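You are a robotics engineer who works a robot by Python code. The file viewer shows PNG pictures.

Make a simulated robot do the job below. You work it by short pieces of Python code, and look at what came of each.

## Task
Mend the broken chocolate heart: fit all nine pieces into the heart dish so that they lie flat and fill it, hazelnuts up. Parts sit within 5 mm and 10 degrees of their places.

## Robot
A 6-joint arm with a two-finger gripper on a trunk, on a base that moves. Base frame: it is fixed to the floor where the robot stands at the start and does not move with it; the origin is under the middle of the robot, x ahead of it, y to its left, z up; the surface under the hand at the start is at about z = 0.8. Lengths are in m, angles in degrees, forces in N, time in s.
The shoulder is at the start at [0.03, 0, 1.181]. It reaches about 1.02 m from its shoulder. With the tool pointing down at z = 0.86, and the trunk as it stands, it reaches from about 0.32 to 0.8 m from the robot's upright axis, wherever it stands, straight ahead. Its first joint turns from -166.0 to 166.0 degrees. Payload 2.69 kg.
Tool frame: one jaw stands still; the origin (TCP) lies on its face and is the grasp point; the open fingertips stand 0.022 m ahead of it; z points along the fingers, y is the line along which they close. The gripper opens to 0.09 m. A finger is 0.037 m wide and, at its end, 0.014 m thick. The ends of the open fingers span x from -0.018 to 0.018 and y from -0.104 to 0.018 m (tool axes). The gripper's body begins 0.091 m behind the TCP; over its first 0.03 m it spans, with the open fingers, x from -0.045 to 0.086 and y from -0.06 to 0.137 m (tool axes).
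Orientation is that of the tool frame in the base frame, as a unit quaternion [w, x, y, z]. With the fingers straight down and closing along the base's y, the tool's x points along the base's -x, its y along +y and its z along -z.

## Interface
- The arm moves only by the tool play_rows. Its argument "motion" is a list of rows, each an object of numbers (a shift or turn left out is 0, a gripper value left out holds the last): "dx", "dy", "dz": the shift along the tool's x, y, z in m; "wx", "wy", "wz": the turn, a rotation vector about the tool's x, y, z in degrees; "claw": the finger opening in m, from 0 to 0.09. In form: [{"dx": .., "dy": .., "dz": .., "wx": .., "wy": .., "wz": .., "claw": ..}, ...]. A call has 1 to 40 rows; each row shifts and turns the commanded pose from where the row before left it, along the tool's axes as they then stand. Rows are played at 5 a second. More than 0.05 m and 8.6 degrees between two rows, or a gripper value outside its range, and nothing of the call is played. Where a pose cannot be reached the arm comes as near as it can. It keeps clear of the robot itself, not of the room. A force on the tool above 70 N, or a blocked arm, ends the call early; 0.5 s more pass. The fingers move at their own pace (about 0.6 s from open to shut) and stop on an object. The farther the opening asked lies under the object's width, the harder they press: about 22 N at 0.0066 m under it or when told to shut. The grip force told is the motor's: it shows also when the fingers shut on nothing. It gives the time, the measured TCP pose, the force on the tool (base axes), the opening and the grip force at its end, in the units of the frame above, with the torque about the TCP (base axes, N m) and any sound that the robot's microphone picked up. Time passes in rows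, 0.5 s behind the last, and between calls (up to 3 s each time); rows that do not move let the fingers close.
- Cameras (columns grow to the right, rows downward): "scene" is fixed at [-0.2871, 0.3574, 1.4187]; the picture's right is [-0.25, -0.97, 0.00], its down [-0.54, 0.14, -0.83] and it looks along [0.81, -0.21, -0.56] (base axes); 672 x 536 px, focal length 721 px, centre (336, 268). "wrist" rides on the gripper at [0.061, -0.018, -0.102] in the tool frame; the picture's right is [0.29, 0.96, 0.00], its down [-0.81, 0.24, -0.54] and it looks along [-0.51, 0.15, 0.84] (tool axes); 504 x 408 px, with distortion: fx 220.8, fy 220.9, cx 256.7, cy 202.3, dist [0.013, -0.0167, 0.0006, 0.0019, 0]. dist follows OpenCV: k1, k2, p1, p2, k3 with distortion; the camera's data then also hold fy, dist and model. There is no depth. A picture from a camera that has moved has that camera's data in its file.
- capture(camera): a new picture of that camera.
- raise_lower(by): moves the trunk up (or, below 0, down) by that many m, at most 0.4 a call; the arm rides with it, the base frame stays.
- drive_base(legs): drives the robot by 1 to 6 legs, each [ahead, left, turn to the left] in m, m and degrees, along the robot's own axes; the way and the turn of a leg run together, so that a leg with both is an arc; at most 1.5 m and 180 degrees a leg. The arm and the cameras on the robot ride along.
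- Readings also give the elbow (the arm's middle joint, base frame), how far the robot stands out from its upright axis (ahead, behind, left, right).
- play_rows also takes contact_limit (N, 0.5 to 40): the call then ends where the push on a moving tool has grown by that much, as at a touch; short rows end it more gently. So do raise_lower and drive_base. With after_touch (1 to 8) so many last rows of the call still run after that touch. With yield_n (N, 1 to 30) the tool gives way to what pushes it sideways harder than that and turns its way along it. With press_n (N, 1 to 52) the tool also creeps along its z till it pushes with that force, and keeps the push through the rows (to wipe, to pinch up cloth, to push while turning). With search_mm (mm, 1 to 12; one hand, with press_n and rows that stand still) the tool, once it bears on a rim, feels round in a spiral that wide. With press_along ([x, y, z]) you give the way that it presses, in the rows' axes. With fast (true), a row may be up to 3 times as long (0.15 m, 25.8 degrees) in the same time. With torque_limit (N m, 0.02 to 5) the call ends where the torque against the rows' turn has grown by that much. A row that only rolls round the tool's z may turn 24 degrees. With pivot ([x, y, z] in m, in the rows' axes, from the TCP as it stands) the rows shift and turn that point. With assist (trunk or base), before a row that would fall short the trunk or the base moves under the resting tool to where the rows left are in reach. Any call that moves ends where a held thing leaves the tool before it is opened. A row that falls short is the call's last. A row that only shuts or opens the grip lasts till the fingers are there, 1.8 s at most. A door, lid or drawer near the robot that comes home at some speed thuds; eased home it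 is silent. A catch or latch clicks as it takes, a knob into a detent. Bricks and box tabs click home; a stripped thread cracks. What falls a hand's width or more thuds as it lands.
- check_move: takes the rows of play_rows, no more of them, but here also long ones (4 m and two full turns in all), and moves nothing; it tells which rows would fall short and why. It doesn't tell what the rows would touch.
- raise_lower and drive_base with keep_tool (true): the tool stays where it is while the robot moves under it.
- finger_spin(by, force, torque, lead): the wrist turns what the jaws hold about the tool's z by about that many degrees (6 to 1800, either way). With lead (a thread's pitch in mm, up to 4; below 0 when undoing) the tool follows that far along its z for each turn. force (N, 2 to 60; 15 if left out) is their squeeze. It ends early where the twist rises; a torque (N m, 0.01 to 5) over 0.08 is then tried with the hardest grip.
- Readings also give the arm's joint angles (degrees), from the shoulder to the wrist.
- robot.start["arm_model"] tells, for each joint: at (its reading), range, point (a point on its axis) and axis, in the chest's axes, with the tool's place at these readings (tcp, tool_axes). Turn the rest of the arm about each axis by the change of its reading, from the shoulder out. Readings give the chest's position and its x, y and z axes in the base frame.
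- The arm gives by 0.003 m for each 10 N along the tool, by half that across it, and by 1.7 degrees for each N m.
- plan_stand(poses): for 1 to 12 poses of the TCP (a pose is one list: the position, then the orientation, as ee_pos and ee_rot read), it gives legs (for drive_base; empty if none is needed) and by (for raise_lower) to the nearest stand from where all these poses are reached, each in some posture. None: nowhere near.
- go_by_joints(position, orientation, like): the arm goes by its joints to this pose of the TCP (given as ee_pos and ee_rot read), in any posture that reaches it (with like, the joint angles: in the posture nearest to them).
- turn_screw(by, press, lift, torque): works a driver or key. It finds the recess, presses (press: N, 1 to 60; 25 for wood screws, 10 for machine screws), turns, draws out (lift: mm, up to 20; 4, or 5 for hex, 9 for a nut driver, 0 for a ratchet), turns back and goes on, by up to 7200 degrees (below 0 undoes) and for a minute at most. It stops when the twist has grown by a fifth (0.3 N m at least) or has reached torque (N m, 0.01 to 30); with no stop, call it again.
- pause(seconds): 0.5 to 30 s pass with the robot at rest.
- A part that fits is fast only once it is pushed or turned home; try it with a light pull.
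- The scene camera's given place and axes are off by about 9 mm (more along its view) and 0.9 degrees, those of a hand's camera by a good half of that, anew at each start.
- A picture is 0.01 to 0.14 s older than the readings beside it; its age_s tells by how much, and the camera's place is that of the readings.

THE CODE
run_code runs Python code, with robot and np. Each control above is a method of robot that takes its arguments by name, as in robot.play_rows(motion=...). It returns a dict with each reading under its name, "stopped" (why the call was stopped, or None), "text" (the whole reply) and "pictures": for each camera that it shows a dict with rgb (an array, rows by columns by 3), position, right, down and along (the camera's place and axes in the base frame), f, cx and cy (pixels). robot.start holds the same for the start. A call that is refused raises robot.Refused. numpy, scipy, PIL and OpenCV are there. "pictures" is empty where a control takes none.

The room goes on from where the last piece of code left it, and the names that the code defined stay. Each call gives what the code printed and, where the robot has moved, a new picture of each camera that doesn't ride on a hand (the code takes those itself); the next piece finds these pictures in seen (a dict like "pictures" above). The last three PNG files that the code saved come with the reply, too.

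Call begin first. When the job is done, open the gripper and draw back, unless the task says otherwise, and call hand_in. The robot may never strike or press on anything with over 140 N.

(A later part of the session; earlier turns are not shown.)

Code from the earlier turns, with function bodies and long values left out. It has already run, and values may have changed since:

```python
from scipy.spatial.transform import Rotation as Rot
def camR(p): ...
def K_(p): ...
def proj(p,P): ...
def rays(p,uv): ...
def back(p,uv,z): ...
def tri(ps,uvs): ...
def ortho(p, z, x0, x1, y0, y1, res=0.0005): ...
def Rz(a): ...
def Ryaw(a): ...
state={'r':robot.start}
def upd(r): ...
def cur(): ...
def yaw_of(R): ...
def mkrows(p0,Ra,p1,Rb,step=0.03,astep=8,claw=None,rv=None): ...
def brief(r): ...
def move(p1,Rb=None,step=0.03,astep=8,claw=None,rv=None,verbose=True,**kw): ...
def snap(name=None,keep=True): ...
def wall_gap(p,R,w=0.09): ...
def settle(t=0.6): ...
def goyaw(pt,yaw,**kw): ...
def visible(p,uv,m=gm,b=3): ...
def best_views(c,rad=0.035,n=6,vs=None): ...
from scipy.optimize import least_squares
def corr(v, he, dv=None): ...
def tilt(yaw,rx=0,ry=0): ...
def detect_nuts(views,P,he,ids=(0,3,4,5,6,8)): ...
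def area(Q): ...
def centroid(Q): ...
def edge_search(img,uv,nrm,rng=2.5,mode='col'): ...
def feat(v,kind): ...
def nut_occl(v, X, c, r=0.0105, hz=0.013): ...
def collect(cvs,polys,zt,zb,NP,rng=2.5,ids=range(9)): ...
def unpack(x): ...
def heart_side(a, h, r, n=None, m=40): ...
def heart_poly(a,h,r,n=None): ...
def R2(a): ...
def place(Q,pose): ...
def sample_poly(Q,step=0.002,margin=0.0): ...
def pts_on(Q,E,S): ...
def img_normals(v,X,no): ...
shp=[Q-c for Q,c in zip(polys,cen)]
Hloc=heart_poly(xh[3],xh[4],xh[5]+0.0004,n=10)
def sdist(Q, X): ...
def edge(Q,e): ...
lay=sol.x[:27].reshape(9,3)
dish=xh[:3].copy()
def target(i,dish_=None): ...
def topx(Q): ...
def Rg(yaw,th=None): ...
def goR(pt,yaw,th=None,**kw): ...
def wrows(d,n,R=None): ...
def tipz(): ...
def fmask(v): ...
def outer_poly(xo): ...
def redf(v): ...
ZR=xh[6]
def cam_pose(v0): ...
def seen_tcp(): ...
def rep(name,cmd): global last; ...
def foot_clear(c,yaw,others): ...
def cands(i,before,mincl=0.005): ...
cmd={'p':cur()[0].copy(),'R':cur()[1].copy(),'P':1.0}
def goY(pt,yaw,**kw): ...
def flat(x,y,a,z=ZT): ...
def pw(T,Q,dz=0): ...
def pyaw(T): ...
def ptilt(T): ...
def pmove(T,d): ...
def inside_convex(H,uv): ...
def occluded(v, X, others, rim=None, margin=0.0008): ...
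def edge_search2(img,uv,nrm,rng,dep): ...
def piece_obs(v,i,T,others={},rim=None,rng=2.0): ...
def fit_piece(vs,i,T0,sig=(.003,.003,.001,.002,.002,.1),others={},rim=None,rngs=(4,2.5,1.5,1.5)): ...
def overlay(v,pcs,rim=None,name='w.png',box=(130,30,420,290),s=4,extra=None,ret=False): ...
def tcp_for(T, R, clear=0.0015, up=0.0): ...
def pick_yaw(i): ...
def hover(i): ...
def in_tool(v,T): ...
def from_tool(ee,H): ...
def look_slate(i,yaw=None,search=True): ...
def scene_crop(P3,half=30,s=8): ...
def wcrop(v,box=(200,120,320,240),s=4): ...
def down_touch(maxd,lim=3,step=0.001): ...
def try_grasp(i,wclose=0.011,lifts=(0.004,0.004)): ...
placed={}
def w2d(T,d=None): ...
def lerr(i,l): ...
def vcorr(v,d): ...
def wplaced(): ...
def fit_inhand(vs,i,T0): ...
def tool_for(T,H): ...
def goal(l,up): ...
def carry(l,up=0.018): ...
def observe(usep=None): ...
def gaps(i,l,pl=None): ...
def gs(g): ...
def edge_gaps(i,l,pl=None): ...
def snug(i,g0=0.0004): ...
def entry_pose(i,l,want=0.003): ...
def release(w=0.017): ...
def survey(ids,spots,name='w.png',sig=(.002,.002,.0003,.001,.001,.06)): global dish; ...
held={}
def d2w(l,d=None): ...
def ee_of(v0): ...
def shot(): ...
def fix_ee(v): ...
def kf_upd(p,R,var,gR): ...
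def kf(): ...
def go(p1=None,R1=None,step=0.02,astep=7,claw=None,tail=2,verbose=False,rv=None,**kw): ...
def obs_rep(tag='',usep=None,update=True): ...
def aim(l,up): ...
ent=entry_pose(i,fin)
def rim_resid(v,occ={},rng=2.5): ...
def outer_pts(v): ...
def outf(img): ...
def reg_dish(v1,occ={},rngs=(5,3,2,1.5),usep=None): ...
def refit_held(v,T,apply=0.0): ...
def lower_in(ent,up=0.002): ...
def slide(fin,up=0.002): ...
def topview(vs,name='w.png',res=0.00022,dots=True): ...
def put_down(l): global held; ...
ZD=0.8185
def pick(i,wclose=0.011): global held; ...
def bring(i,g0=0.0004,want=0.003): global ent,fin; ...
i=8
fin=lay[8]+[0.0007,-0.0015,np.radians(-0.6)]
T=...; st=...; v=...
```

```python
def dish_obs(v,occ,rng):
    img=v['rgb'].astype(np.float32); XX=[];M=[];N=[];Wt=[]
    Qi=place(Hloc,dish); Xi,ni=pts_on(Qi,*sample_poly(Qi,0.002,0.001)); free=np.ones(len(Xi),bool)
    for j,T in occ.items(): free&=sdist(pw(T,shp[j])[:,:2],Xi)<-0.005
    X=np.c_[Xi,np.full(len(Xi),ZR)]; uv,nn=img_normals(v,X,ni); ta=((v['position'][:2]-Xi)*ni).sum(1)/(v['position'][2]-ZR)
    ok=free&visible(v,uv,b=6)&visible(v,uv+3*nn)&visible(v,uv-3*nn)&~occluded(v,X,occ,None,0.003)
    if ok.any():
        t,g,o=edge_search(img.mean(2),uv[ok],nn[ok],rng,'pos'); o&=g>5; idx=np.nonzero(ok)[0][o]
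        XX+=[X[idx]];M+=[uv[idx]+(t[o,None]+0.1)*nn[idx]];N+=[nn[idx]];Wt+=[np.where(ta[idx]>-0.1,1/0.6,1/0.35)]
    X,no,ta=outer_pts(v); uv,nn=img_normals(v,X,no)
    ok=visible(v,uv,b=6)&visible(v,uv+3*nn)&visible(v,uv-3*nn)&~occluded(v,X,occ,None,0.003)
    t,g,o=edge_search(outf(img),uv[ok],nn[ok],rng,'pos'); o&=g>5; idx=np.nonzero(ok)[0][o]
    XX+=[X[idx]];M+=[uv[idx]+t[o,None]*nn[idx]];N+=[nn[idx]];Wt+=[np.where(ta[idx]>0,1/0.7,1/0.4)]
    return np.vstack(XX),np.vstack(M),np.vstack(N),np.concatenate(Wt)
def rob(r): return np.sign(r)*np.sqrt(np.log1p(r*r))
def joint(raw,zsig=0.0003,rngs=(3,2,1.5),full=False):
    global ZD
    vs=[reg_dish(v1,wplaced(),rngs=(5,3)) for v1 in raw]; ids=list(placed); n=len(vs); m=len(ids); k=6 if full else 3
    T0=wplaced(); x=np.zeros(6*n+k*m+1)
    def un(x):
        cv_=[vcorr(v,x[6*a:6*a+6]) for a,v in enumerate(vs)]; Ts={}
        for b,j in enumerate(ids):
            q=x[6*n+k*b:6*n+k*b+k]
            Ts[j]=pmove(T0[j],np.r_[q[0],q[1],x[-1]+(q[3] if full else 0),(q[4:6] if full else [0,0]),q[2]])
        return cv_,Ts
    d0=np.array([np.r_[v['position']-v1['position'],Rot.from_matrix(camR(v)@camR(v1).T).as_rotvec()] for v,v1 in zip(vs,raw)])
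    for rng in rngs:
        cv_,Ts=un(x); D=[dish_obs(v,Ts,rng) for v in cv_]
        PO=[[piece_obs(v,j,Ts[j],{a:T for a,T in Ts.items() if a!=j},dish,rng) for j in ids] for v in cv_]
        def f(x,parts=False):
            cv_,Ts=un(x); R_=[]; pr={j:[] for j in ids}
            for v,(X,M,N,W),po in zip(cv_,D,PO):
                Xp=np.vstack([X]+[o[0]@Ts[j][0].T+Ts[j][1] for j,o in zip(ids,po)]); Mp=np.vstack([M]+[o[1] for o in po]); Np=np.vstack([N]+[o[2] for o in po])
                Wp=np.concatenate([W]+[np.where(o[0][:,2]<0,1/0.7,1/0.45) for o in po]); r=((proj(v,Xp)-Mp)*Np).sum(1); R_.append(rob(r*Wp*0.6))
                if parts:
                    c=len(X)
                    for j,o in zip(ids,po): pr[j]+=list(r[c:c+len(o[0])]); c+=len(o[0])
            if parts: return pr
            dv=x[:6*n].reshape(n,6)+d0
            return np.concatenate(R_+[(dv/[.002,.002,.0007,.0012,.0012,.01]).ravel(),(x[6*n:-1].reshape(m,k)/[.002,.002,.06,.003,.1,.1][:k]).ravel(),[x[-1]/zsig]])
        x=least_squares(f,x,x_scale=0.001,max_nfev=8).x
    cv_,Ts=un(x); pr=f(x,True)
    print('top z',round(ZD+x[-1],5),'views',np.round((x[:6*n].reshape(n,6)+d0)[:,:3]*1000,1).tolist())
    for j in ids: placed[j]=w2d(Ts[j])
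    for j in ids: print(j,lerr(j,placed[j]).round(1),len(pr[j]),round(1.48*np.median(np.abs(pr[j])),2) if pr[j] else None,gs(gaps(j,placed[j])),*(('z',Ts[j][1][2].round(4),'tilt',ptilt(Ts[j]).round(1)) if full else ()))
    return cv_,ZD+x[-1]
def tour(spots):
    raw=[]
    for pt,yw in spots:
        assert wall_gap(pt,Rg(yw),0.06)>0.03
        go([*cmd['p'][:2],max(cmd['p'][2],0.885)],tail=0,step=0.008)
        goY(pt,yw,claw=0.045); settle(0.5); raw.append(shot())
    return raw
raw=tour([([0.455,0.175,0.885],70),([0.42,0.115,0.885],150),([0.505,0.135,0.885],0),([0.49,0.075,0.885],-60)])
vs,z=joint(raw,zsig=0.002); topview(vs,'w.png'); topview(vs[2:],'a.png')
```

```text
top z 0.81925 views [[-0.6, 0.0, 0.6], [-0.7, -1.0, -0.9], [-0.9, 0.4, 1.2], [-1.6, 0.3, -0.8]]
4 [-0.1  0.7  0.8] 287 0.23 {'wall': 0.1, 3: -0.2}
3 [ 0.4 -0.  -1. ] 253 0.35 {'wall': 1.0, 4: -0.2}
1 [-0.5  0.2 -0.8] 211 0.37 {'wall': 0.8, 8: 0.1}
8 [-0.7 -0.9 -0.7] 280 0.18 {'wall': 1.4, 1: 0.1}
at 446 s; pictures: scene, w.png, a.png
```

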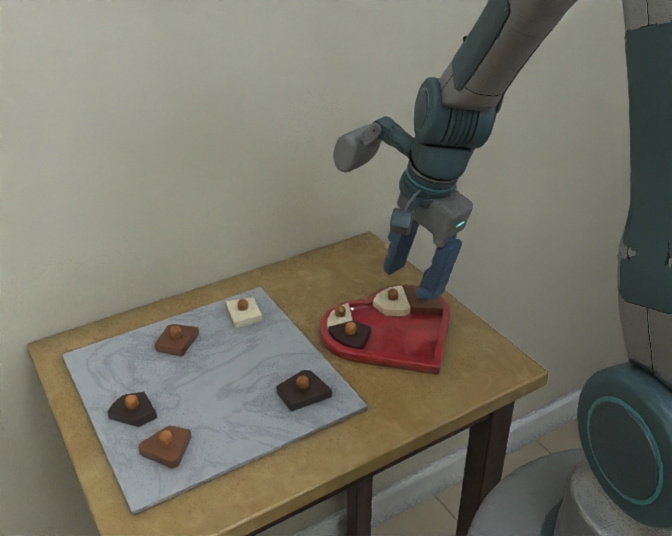

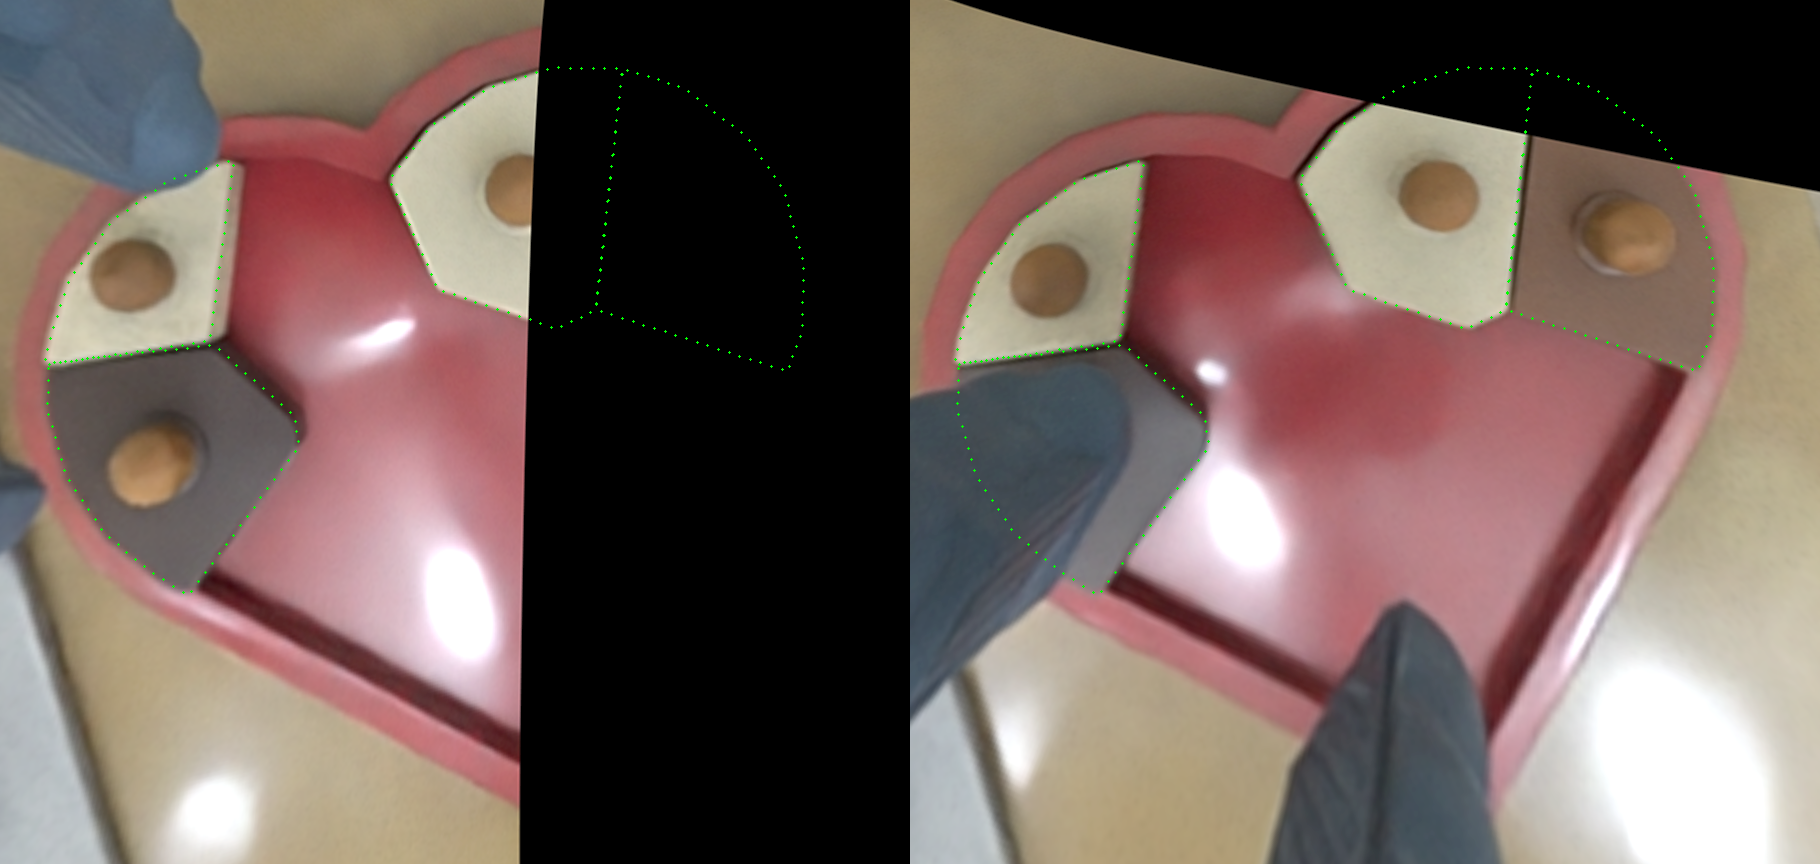

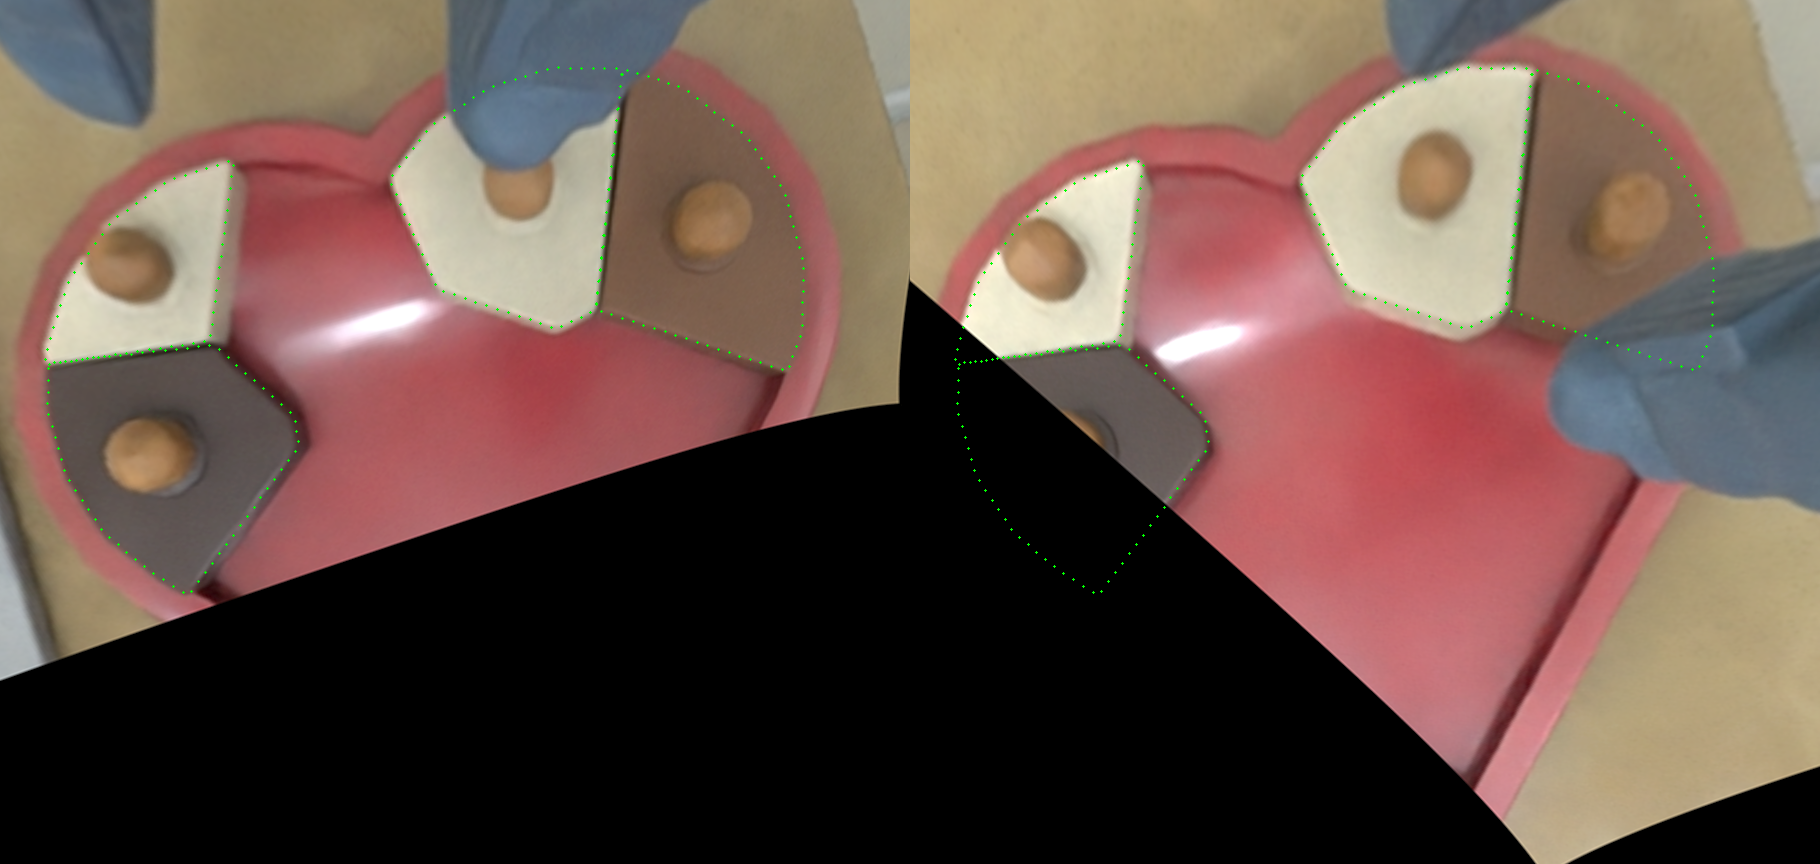

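```python
ZD=0.819
from scipy.optimize import minimize
def best_clear(i,cap=0.003,wallw=0.0):
    def f(d):
        g=gaps(i,lay[i]+d*[.001,.001,.0175]); g['wall']+=wallw
        x=np.minimum(np.array(list(g.values())),cap)*1000
        return np.log(np.exp(-x*5).sum())/5+0.004*d@d
    r=min((minimize(f,np.array(s,float),method='Nelder-Mead',options=dict(initial_simplex=np.array(s)+np.vstack([np.zeros(3),np.eye(3)*0.7]),xatol=0.02,fatol=0.002)) for s in ([0,0,0],[-1,0,0])),key=lambda r:r.fun)
    return lay[i]+r.x*[.001,.001,.0175]
e=best_clear(5); print(lerr(5,e).round(1),gs(gaps(5,e)))
e2=best_clear(5,wallw=0.003); print(lerr(5,e2).round(1),gs(gaps(5,e2)))
def bring(i,fin_=None,ent_=None):
    global fin,ent
    fin=snug(i) if fin_ is None else fin_; ent=best_clear(i) if ent_ is None else ent_
    print('final',lerr(i,fin).round(1),gs(gaps(i,fin)),'entry',lerr(i,ent).round(1),gs(gaps(i,ent)))
    carry(ent,0.017)
    v,T=obs_rep('hover',usep=list(placed)); refit_held(v,T,0.4)
    go(*aim(ent,0.015),step=0.003); v,T=obs_rep('hover',usep=list(placed)); refit_held(v,T,0.3)
    go(*aim(ent,0.0135),step=0.003); v,T=obs_rep('hover',usep=list(placed)); refit_held(v,T)
    overlay(v,{i:T,**wplaced()},dish,box=(130,60,370,280),s=5)
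    return v,T
i=5
if pick(i): v,T=bring(i)
```

```text
[-0.8 -0.9 -0.2] {'wall': 1.2, 4: 2.7, 3: 1.1, 8: 1.2}
[ 0.8 -0.4 -0.1] {'wall': 0.2, 4: 1.6, 3: 1.6, 8: 1.5}
pick yaw 149.0 wall gap 0.091
piece seen [ 0.2  -0.31  0.49] 0.79 61 0.2
touch True [0.3637 0.4338 0.8207] [0.5, 0.4, 0.4]
touch True [0.3644 0.4352 0.8182] [-0.8, 0.1, 1.5] 0.0167 0.2
closed [0.3647 0.4353 0.8183] [-0.2, 0.6, 1.3] 0.0135 8.7
closed: in hand [  0.76 -10.    20.4 ] 0.24 32 0.16 z 0.8182
lift 0.0135 8.7 in hand [  0.71 -10.09  20.38] 0.12 [-0.1  0.1] 32 0.14
lift 0.0133 8.6 in hand [ 0.56 -9.92 20.46] -0.21 [-0.4  0.6] 31 0.08
final [1.  0.3 0.2] {'wall': 0.3, 4: 1.0, 3: 1.1, 8: 2.1} entry [-0.8 -0.9 -0.2] {'wall': 1.2, 4: 2.7, 3: 1.1, 8: 1.2}
t 477.6 pos [0.4668, 0.1285, 0.8575] yaw 85.5 F [0.3, 1.2, -0.4] w 0.0133 g 8.6 J [-13.6, 29.4, 0.0, 108.1, 6.2, 58.0, -75.8] stop None
hover reg 424 0.23 seen-cmd [-2.2 -0.4 -0.1] 0.63 | off nominal [-3.7 -0.3  0.5] up 16.5 {'wall': 3.9, 4: 3.6, 3: -0.9, 8: 2.0} F [ 0.3  1.2 -0.4] 0.0133
   refit [ 0.01  0.18 -0.02] 0.16 [ 0.  -0.2] 30 0.14
hover reg 418 0.28 seen-cmd [0.4 0.  0.2] -0.1 | off nominal [-0.3 -1.  -0.3] up 15.2 {'wall': 0.7, 4: 2.6, 3: 1.5, 8: 1.0} F [ 0.7 -0.1  0.2] 0.0133
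   refit [ 0.04  0.06 -0.08] -0.08 [-0.3  0.4] 30 0.19
hover reg 419 0.27 seen-cmd [ 0.   0.3 -0.4] -0.14 | off nominal [-0.6 -0.6 -0.3] up 13.2 {'wall': 1.2, 4: 2.3, 3: 1.0, 8: 1.4} F [-0.4  0.2 -1.1] 0.0133
   refit [-0.12  0.09 -0.  ] 0.34 [-0.5  0.1] 32 0.21
at 480 s; pictures: scene, a.png, w.png
```

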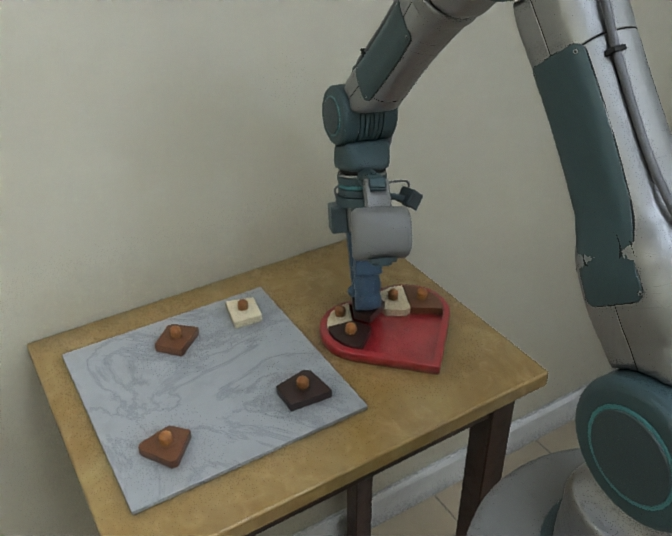

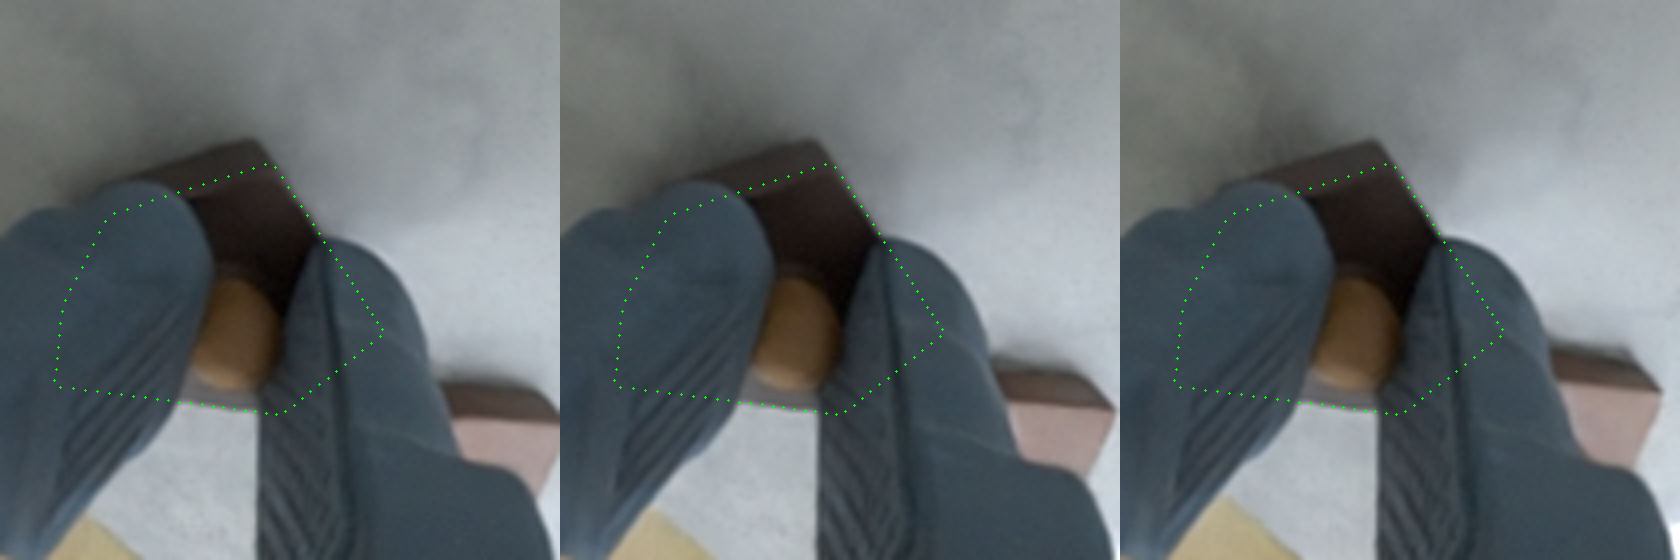

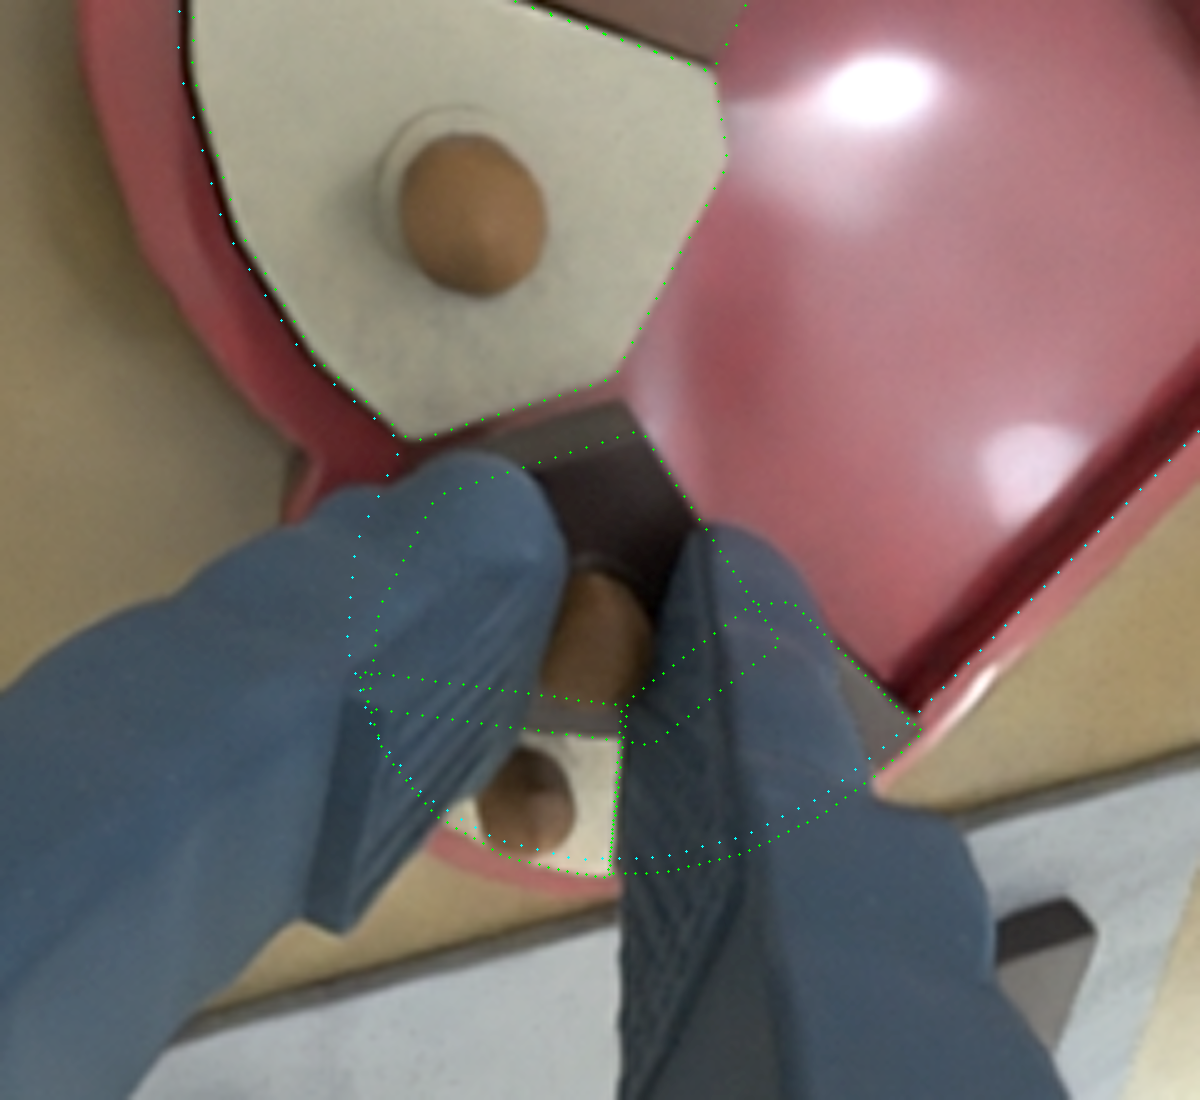

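```python
def step_to(l,up,tag,lim=2.5,step=0.0007):
    r=go(*aim(l,up),step=step,contact_limit=lim); st=r['stopped']; settle(0.5)
    v,T=obs_rep(tag+(' STOP' if st else '')); refit_held(v,T); return v,T,st
l1=lay[5]+[-0.0001,-0.0006,0]
v,T,st=step_to(l1,0.009,'stage1')
if not st: v,T,st=step_to(lay[5]+[-0.0011,-0.0006,0],0.008,'shift')
if not st: v,T,st=step_to(lay[5]+[-0.0011,-0.0006,0],0.002,'stage2')
overlay(v,{i:T,**wplaced()},dish,box=(130,60,370,280),s=5)
```

```text
stage1 reg 237 0.23 seen-cmd [ 0.9  0.2 -0.2] -0.4 | off nominal [ 0.9 -0.7 -0.4] up 8.8 {'wall': -0.1, 4: 1.8, 3: 1.9, 8: 1.1} F [ 0.2  0.3 -0.2] 0.0133
   refit [ 0.34 -0.27 -0.02] -1.36 [-0.3  0.1] 18 0.18
shift reg 237 0.22 seen-cmd [ 1.   0.5 -0.3] -0.15 | off nominal [-0.1 -0.4 -0.1] up 7.7 {'wall': 0.9, 4: 2.0, 3: 1.1, 8: 1.6} F [ 0.1 -0.5  0.2] 0.0133
   refit [ 0.24 -0.14 -0.01] -0.82 [0.1 0.1] 19 0.22
stage2 reg 236 0.3 seen-cmd [0.7 0.6 1.1] -0.1 | off nominal [-0.3 -0.2 -0.1] up 3.0 {'wall': 1.3, 4: 1.9, 3: 0.7, 8: 1.9} F [ 0.4 -0.4 -0.6] 0.0133
   refit [-0.44  0.34  0.02] -0.25 [-0. -0.] 20 0.27
at 486 s; pictures: scene, w.png
```

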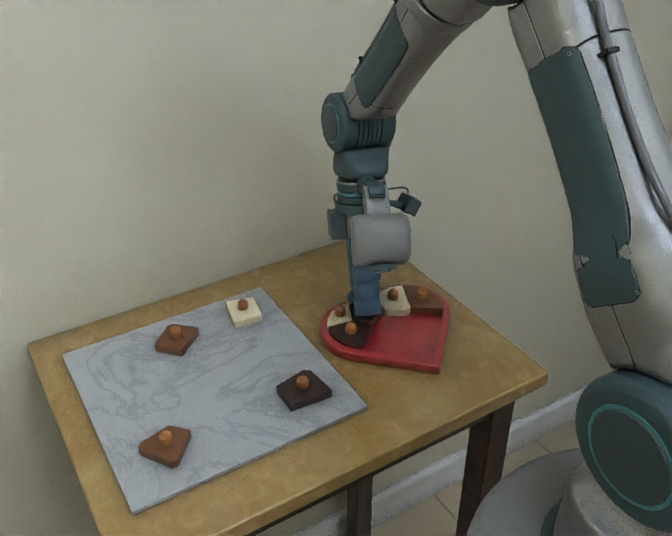

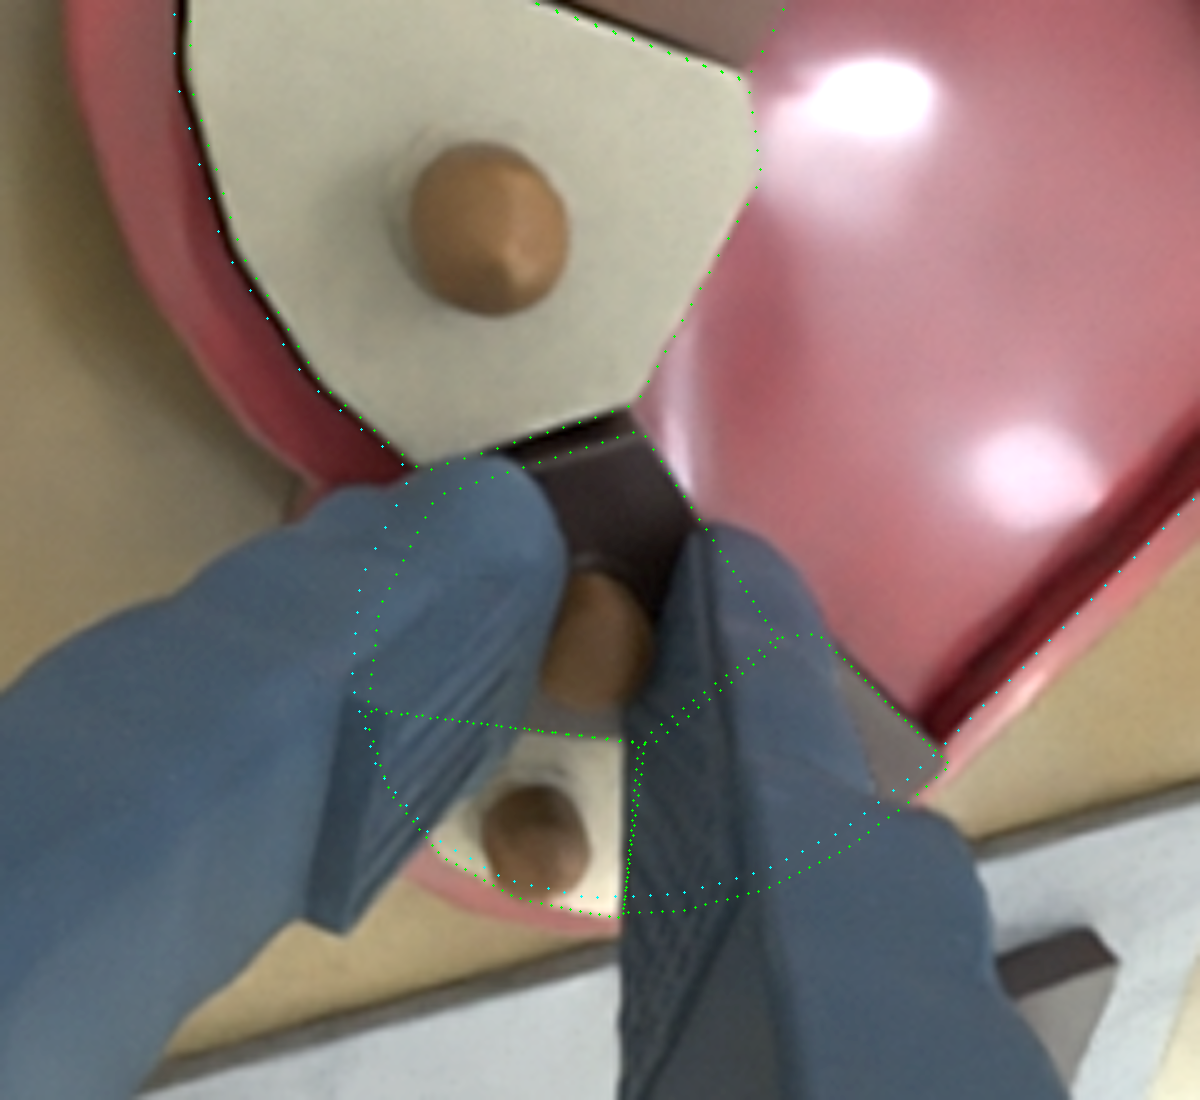

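```python
fin=lay[5]+[0.0009,0.0009,0]
v,T,st=slide(fin)
if put_down(fin):
    raw=tour([([0.455,0.165,0.885],70),([0.505,0.125,0.885],0)])
    vs,z=joint(raw); topview(vs,'w.png')
```

```text
slid reg 232 0.26 seen-cmd [0.3 0.3 0.3] -0.13 | off nominal [ 1.1  1.1 -0.1] up 2.3 {'wall': 0.4, 4: 0.1, 3: 0.5, 8: 3.0} F [-1.4 -1.1  0.3] 0.0133
down STOP reg 223 0.22 seen-cmd [-0.1  0.4 -0.5] -0.04 | off nominal [ 0.8  1.3 -0. ] up -0.4 {'wall': 0.7, 4: 0.1, 3: 0.1, 8: 3.2} F [-0.7 -0.6  0.7] 0.0133
   refit [-1.51  1.39  0.09] -0.49 [-0.  -0.2] 18 0.22
open 0.0176 0.2 [-2.5, 0.1, 2.7] None
top z 0.81922 views [[-1.4, -0.3, 1.3], [0.7, -0.8, 0.7]]
4 [-0.2  0.9  0.9] 140 0.15 {'wall': -0.1, 3: -0.3, 5: 0.4}
3 [ 0.3  0.  -0.9] 143 0.32 {'wall': 1.0, 4: -0.3, 5: 0.6}
1 [ 0.9 -0.5 -0.6] 64 0.38 {'wall': -0.7, 8: -0.2}
8 [-0.7 -1.1 -0.9] 138 0.16 {'wall': 1.4, 1: -0.2, 5: 2.9}
5 [1.5 1.2 0.8] 174 0.4 {'wall': 0.1, 4: 0.4, 3: 0.6, 8: 2.9}
at 498 s; pictures: scene, w.png
```

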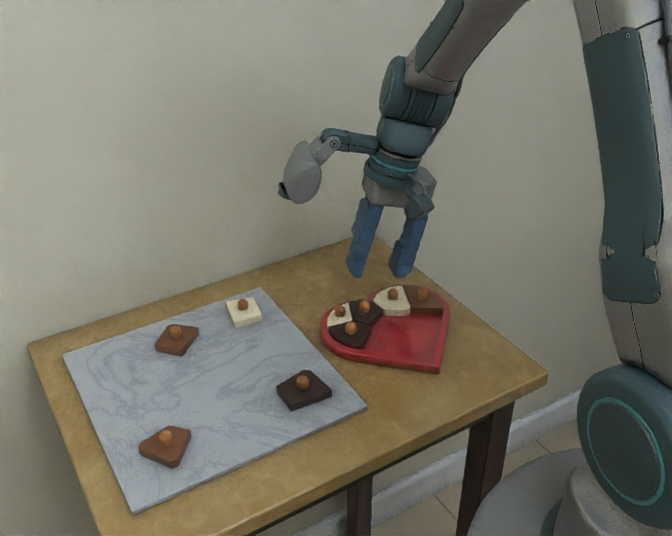

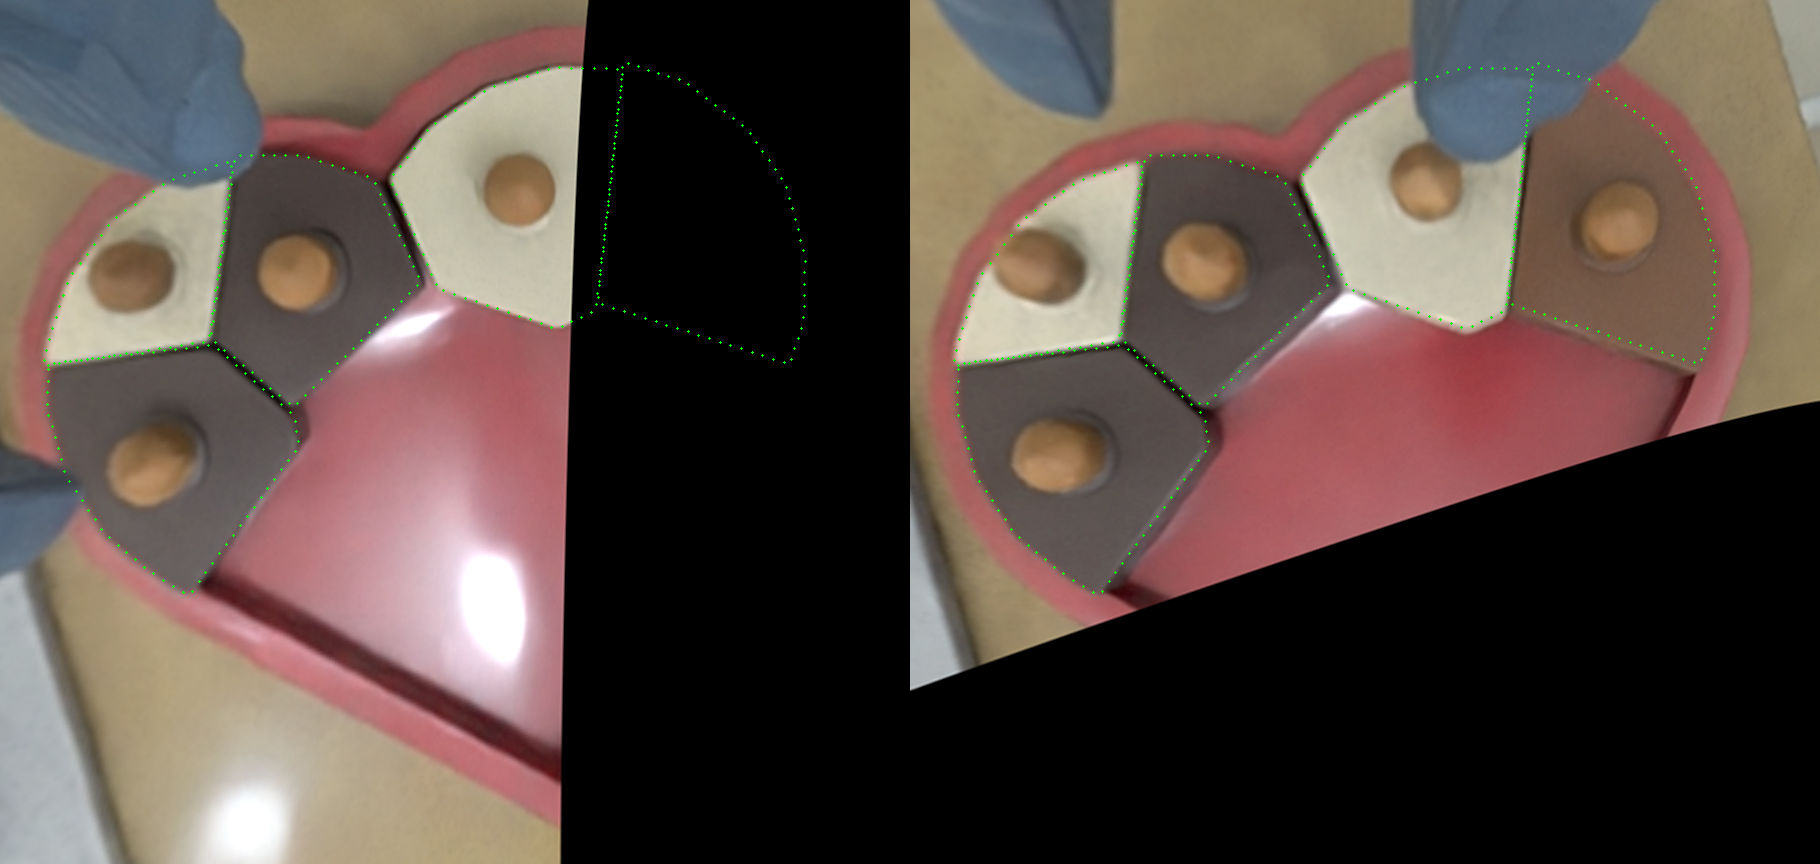

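```python
placed[1]=lay[1]+[-0.0005,0.0001,np.radians(-0.8)]
print(cands(2,[4,3,1,8,5,6],0.003))
i=6
if pick(i): v,T=bring(i,ent_=entry_pose(i,snug(i)))
```

```text
[(-70, 3, 124), (-65, 5, 122), (-60, 6, 120), (-55, 6, 120), (-50, 7, 120), (-45, 7, 122), (-40, 6, 124), (-35, 6, 127), (-30, 5, 132), (-25, 3, 137), (-5, 3, 165), (0, 5, 174), (5, 7, 184), (10, 6, 194), (15, 4, 204), (20, 3, 198), (35, 3, 178), (40, 3, 172), (55, 3, 159), (60, 4, 156), (65, 5, 154), (70, 5, 152), (75, 5, 151), (80, 4, 151), (85, 3, 152)]
pick yaw 4.9 wall gap 0.049
piece seen [0.37 0.87 0.33] 0.18 72 0.19
touch True [0.5237 0.3023 0.8191] [-0.2, 0.3, 0.7]
touch True [0.5245 0.3041 0.8178] [0.1, 0.6, 1.6] 0.0161 0.2
closed [0.5247 0.3043 0.8183] [-0.1, 0.5, 1.2] 0.0131 8.9
closed: in hand [  0.11 -10.02  20.24] 0.32 35 0.31 z 0.8186
lift 0.0131 8.8 in hand [ 0.2  -9.99 20.27] 0.22 [-0.  0.] 35 0.2
lift 0.0131 8.9 in hand [ 0.18 -9.98 20.32] 0.43 [0.7 0.3] 38 0.32
final [ 0.3  1.1 -0. ] {'wall': 0.3, 3: 0.3, 5: 9.8} entry [ 0.1 -2.6 -0. ] {'wall': 2.8, 3: 2.8, 5: 10.0}
t 522.5 pos [0.4041, 0.1229, 0.8584] yaw 59.3 F [-0.2, -0.7, -0.2] w 0.0131 g 9.1 J [-11.5, 21.4, 0.0, 122.6, 14.8, 48.9, -59.0] stop None
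hover reg 398 0.27 seen-cmd [-1.4  0.3 -1.1] 0.33 | off nominal [-0.8 -1.5  0.3] up 15.8 {'wall': 1.6, 3: 2.7, 5: 10.7} F [-0.2 -0.7 -0.2] 0.0131
   refit [ 0.5  -0.51  0.09] -1.3 [ 0.1 -0.2] 44 0.23
hover reg 398 0.26 seen-cmd [-0.2  0.   0.6] -0.21 | off nominal [-0.2 -2.5 -0.2] up 15.6 {'wall': 2.4, 3: 3.0, 5: 10.2} F [-0.1 -0.7  0.5] 0.0131
   refit [ 0.23 -0.28  0.13] -0.43 [ 0.  -0.2] 45 0.32
hover reg 384 0.31 seen-cmd [-0.4 -0.3 -0.3] 0.19 | off nominal [-0.5 -2.7  0.2] up 13.2 {'wall': 2.6, 3: 3.2, 5: 10.5} F [-0.9 -1.  -0.8] 0.0131
   refit [ 0.01 -0.12  0.11] -0.34 [-0.1 -0.3] 46 0.18
at 524 s; pictures: scene, a.png, w.png
```

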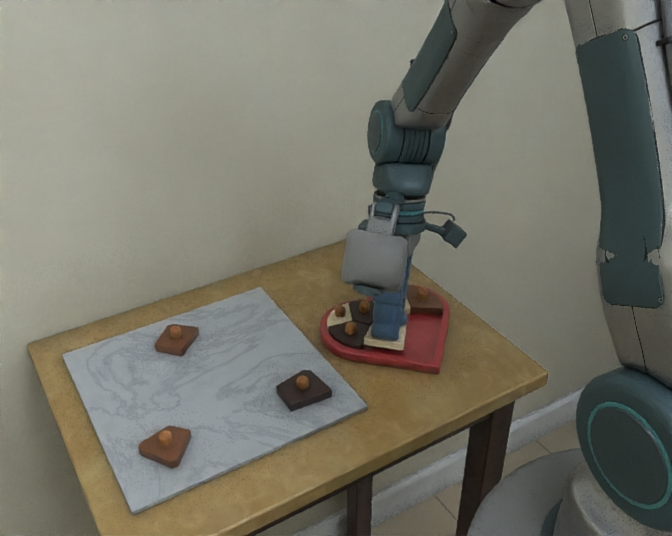

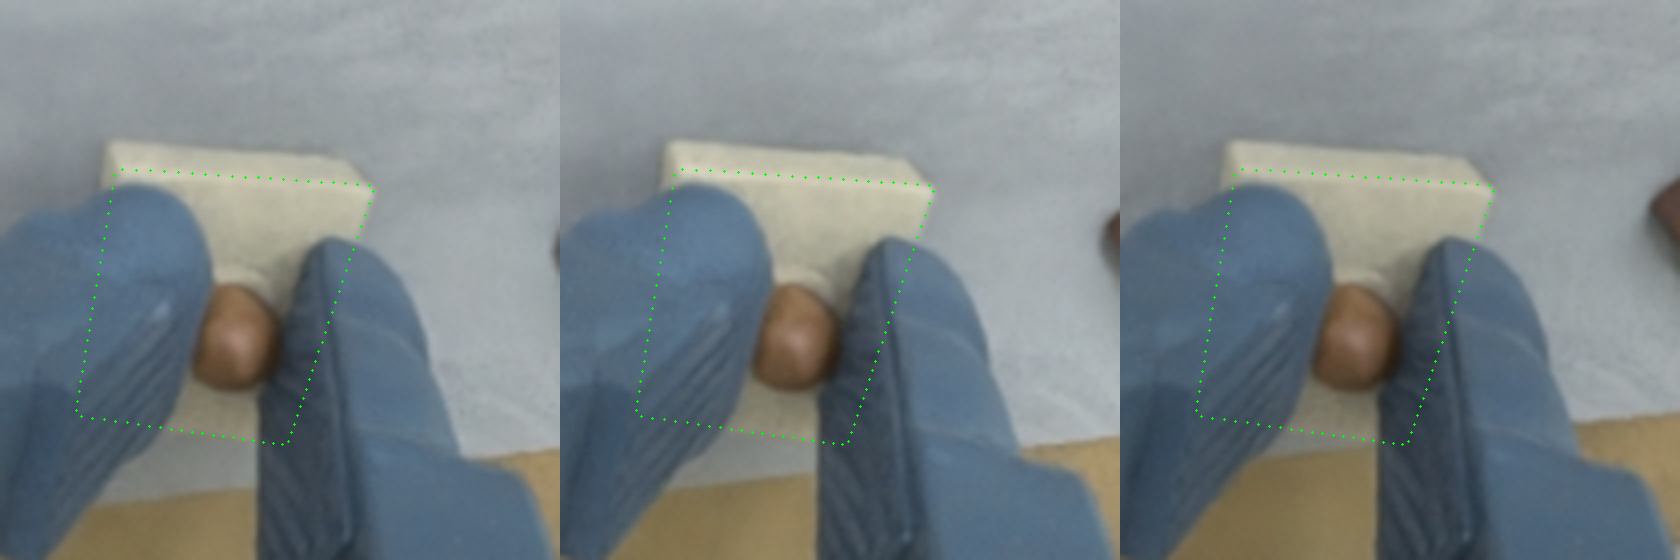

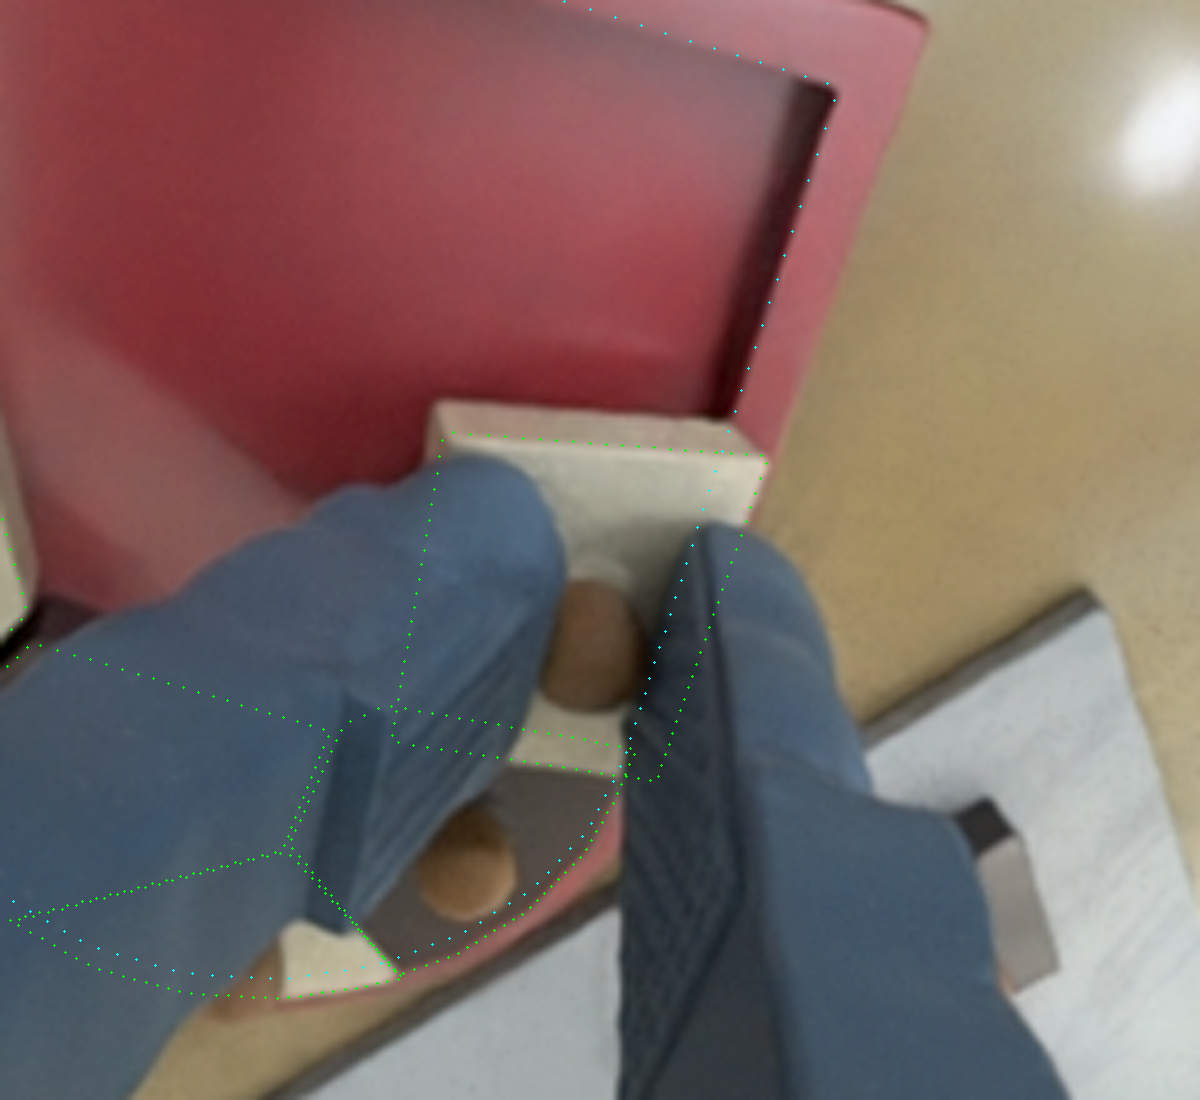

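```python
def release(w=0.0166,lift=0.0018):
    rows=wrows([0,0,lift],1,cmd['R']); rows[0]['claw']=w
    r=upd(robot.play_rows(motion=rows+[{},{}])); cmd['p']=cmd['p']+[0,0,lift]; print('open',r['width'],r['grasp_force'],r['ft_force'],r['stopped'])
    assert r['grasp_force']<1.5
    go(cmd['p']+[0,0,0.022],step=0.004,tail=0)
def put_down(l):
    global held
    p,R=aim(l,-0.002)
    r=go(p,R,step=0.0007,contact_limit=2.5); st=r['stopped']; settle(0.5); v,T=obs_rep('down'+(' STOP' if st else ''),update=False)
    if T[1][2]-ZD>0.0022:
        print('too high to let go'); overlay(v,{held['i']:T,**wplaced()},dish,box=(160,80,360,260),s=6); return False
    placed[held['i']]=w2d(T); release(); held={}; state['vis']=False
    return True
def resurvey(spots,minn=120):
    old={j:l.copy() for j,l in placed.items()}
    raw=tour(spots); vs,z=joint(raw)
    topview(vs,'w.png')
    if len(vs)>2: topview(vs[2:],'a.png')
    return raw,vs
fin=lay[6]+[0.0004,0.0015,0]
v,T,st=lower_in(ent); refit_held(v,T)
if not st:
    v,T,st=slide(fin); refit_held(v,T)
    if put_down(fin):
        raw,vs=resurvey([([0.43,0.16,0.885],70),([0.46,0.125,0.885],0),([0.47,0.105,0.885],70),([0.51,0.10,0.885],0)])
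```

```text
in reg 171 0.43 seen-cmd [ 0.1 -1.3  0.9] 0.03 | off nominal [-0.1 -3.9  0. ] up 2.9 {'wall': 3.6, 3: 3.7, 5: 10.4} F [ 0.4  0.1 -0.2] 0.0131
   refit [ 0.1  -0.36  0.17] -0.46 [-0.2 -0.3] 47 0.28
slid reg 157 0.39 seen-cmd [ 0.2 -0.3 -0. ] -0.04 | off nominal [ 0.5  1.2 -0. ] up 2.0 {'wall': 0.5, 3: 0.2, 5: 9.6} F [ 1.5  0.2 -0.1] 0.0131
   refit [ 0.06 -0.24  0.24] 0.18 [-0.1 -0.4] 45 0.4
down STOP reg 160 0.31 seen-cmd [ 0.1 -0.4 -1.1] -0.04 | off nominal [ 0.4  1.  -0.1] up -0.1 {'wall': 0.5, 3: 0.3, 5: 9.7} F [ 0.1 -1.8  0.7] 0.0131
open 0.0163 0.0 [0.1, 0.0, 0.4] None
top z 0.81892 views [[-0.3, 0.5, 1.0], [-1.9, -0.2, 0.7], [-0.2, 0.5, 1.1], [-1.8, -0.0, -0.2]]
4 [0.6 0.6 0.2] 201 0.19 {'wall': -0.2, 3: 0.2, 5: 0.6}
3 [ 1.4 -0.   0.3] 187 0.2 {'wall': 0.6, 4: 0.2, 5: 0.5, 6: 0.3}
1 [-0.5  0.  -0.6] 213 0.32 {'wall': 0.8, 8: -0.0}
8 [-0.6 -1.1 -0.7] 302 0.17 {'wall': 1.3, 1: -0.0, 5: 2.7}
5 [1.5 0.8 0. ] 281 0.5 {'wall': 0.0, 4: 0.6, 3: 0.5, 8: 2.7, 6: 9.6}
6 [0.9 1.8 0.1] 338 0.28 {'wall': 0.3, 3: 0.3, 5: 9.6}
at 547 s; pictures: scene, w.png, a.png
```

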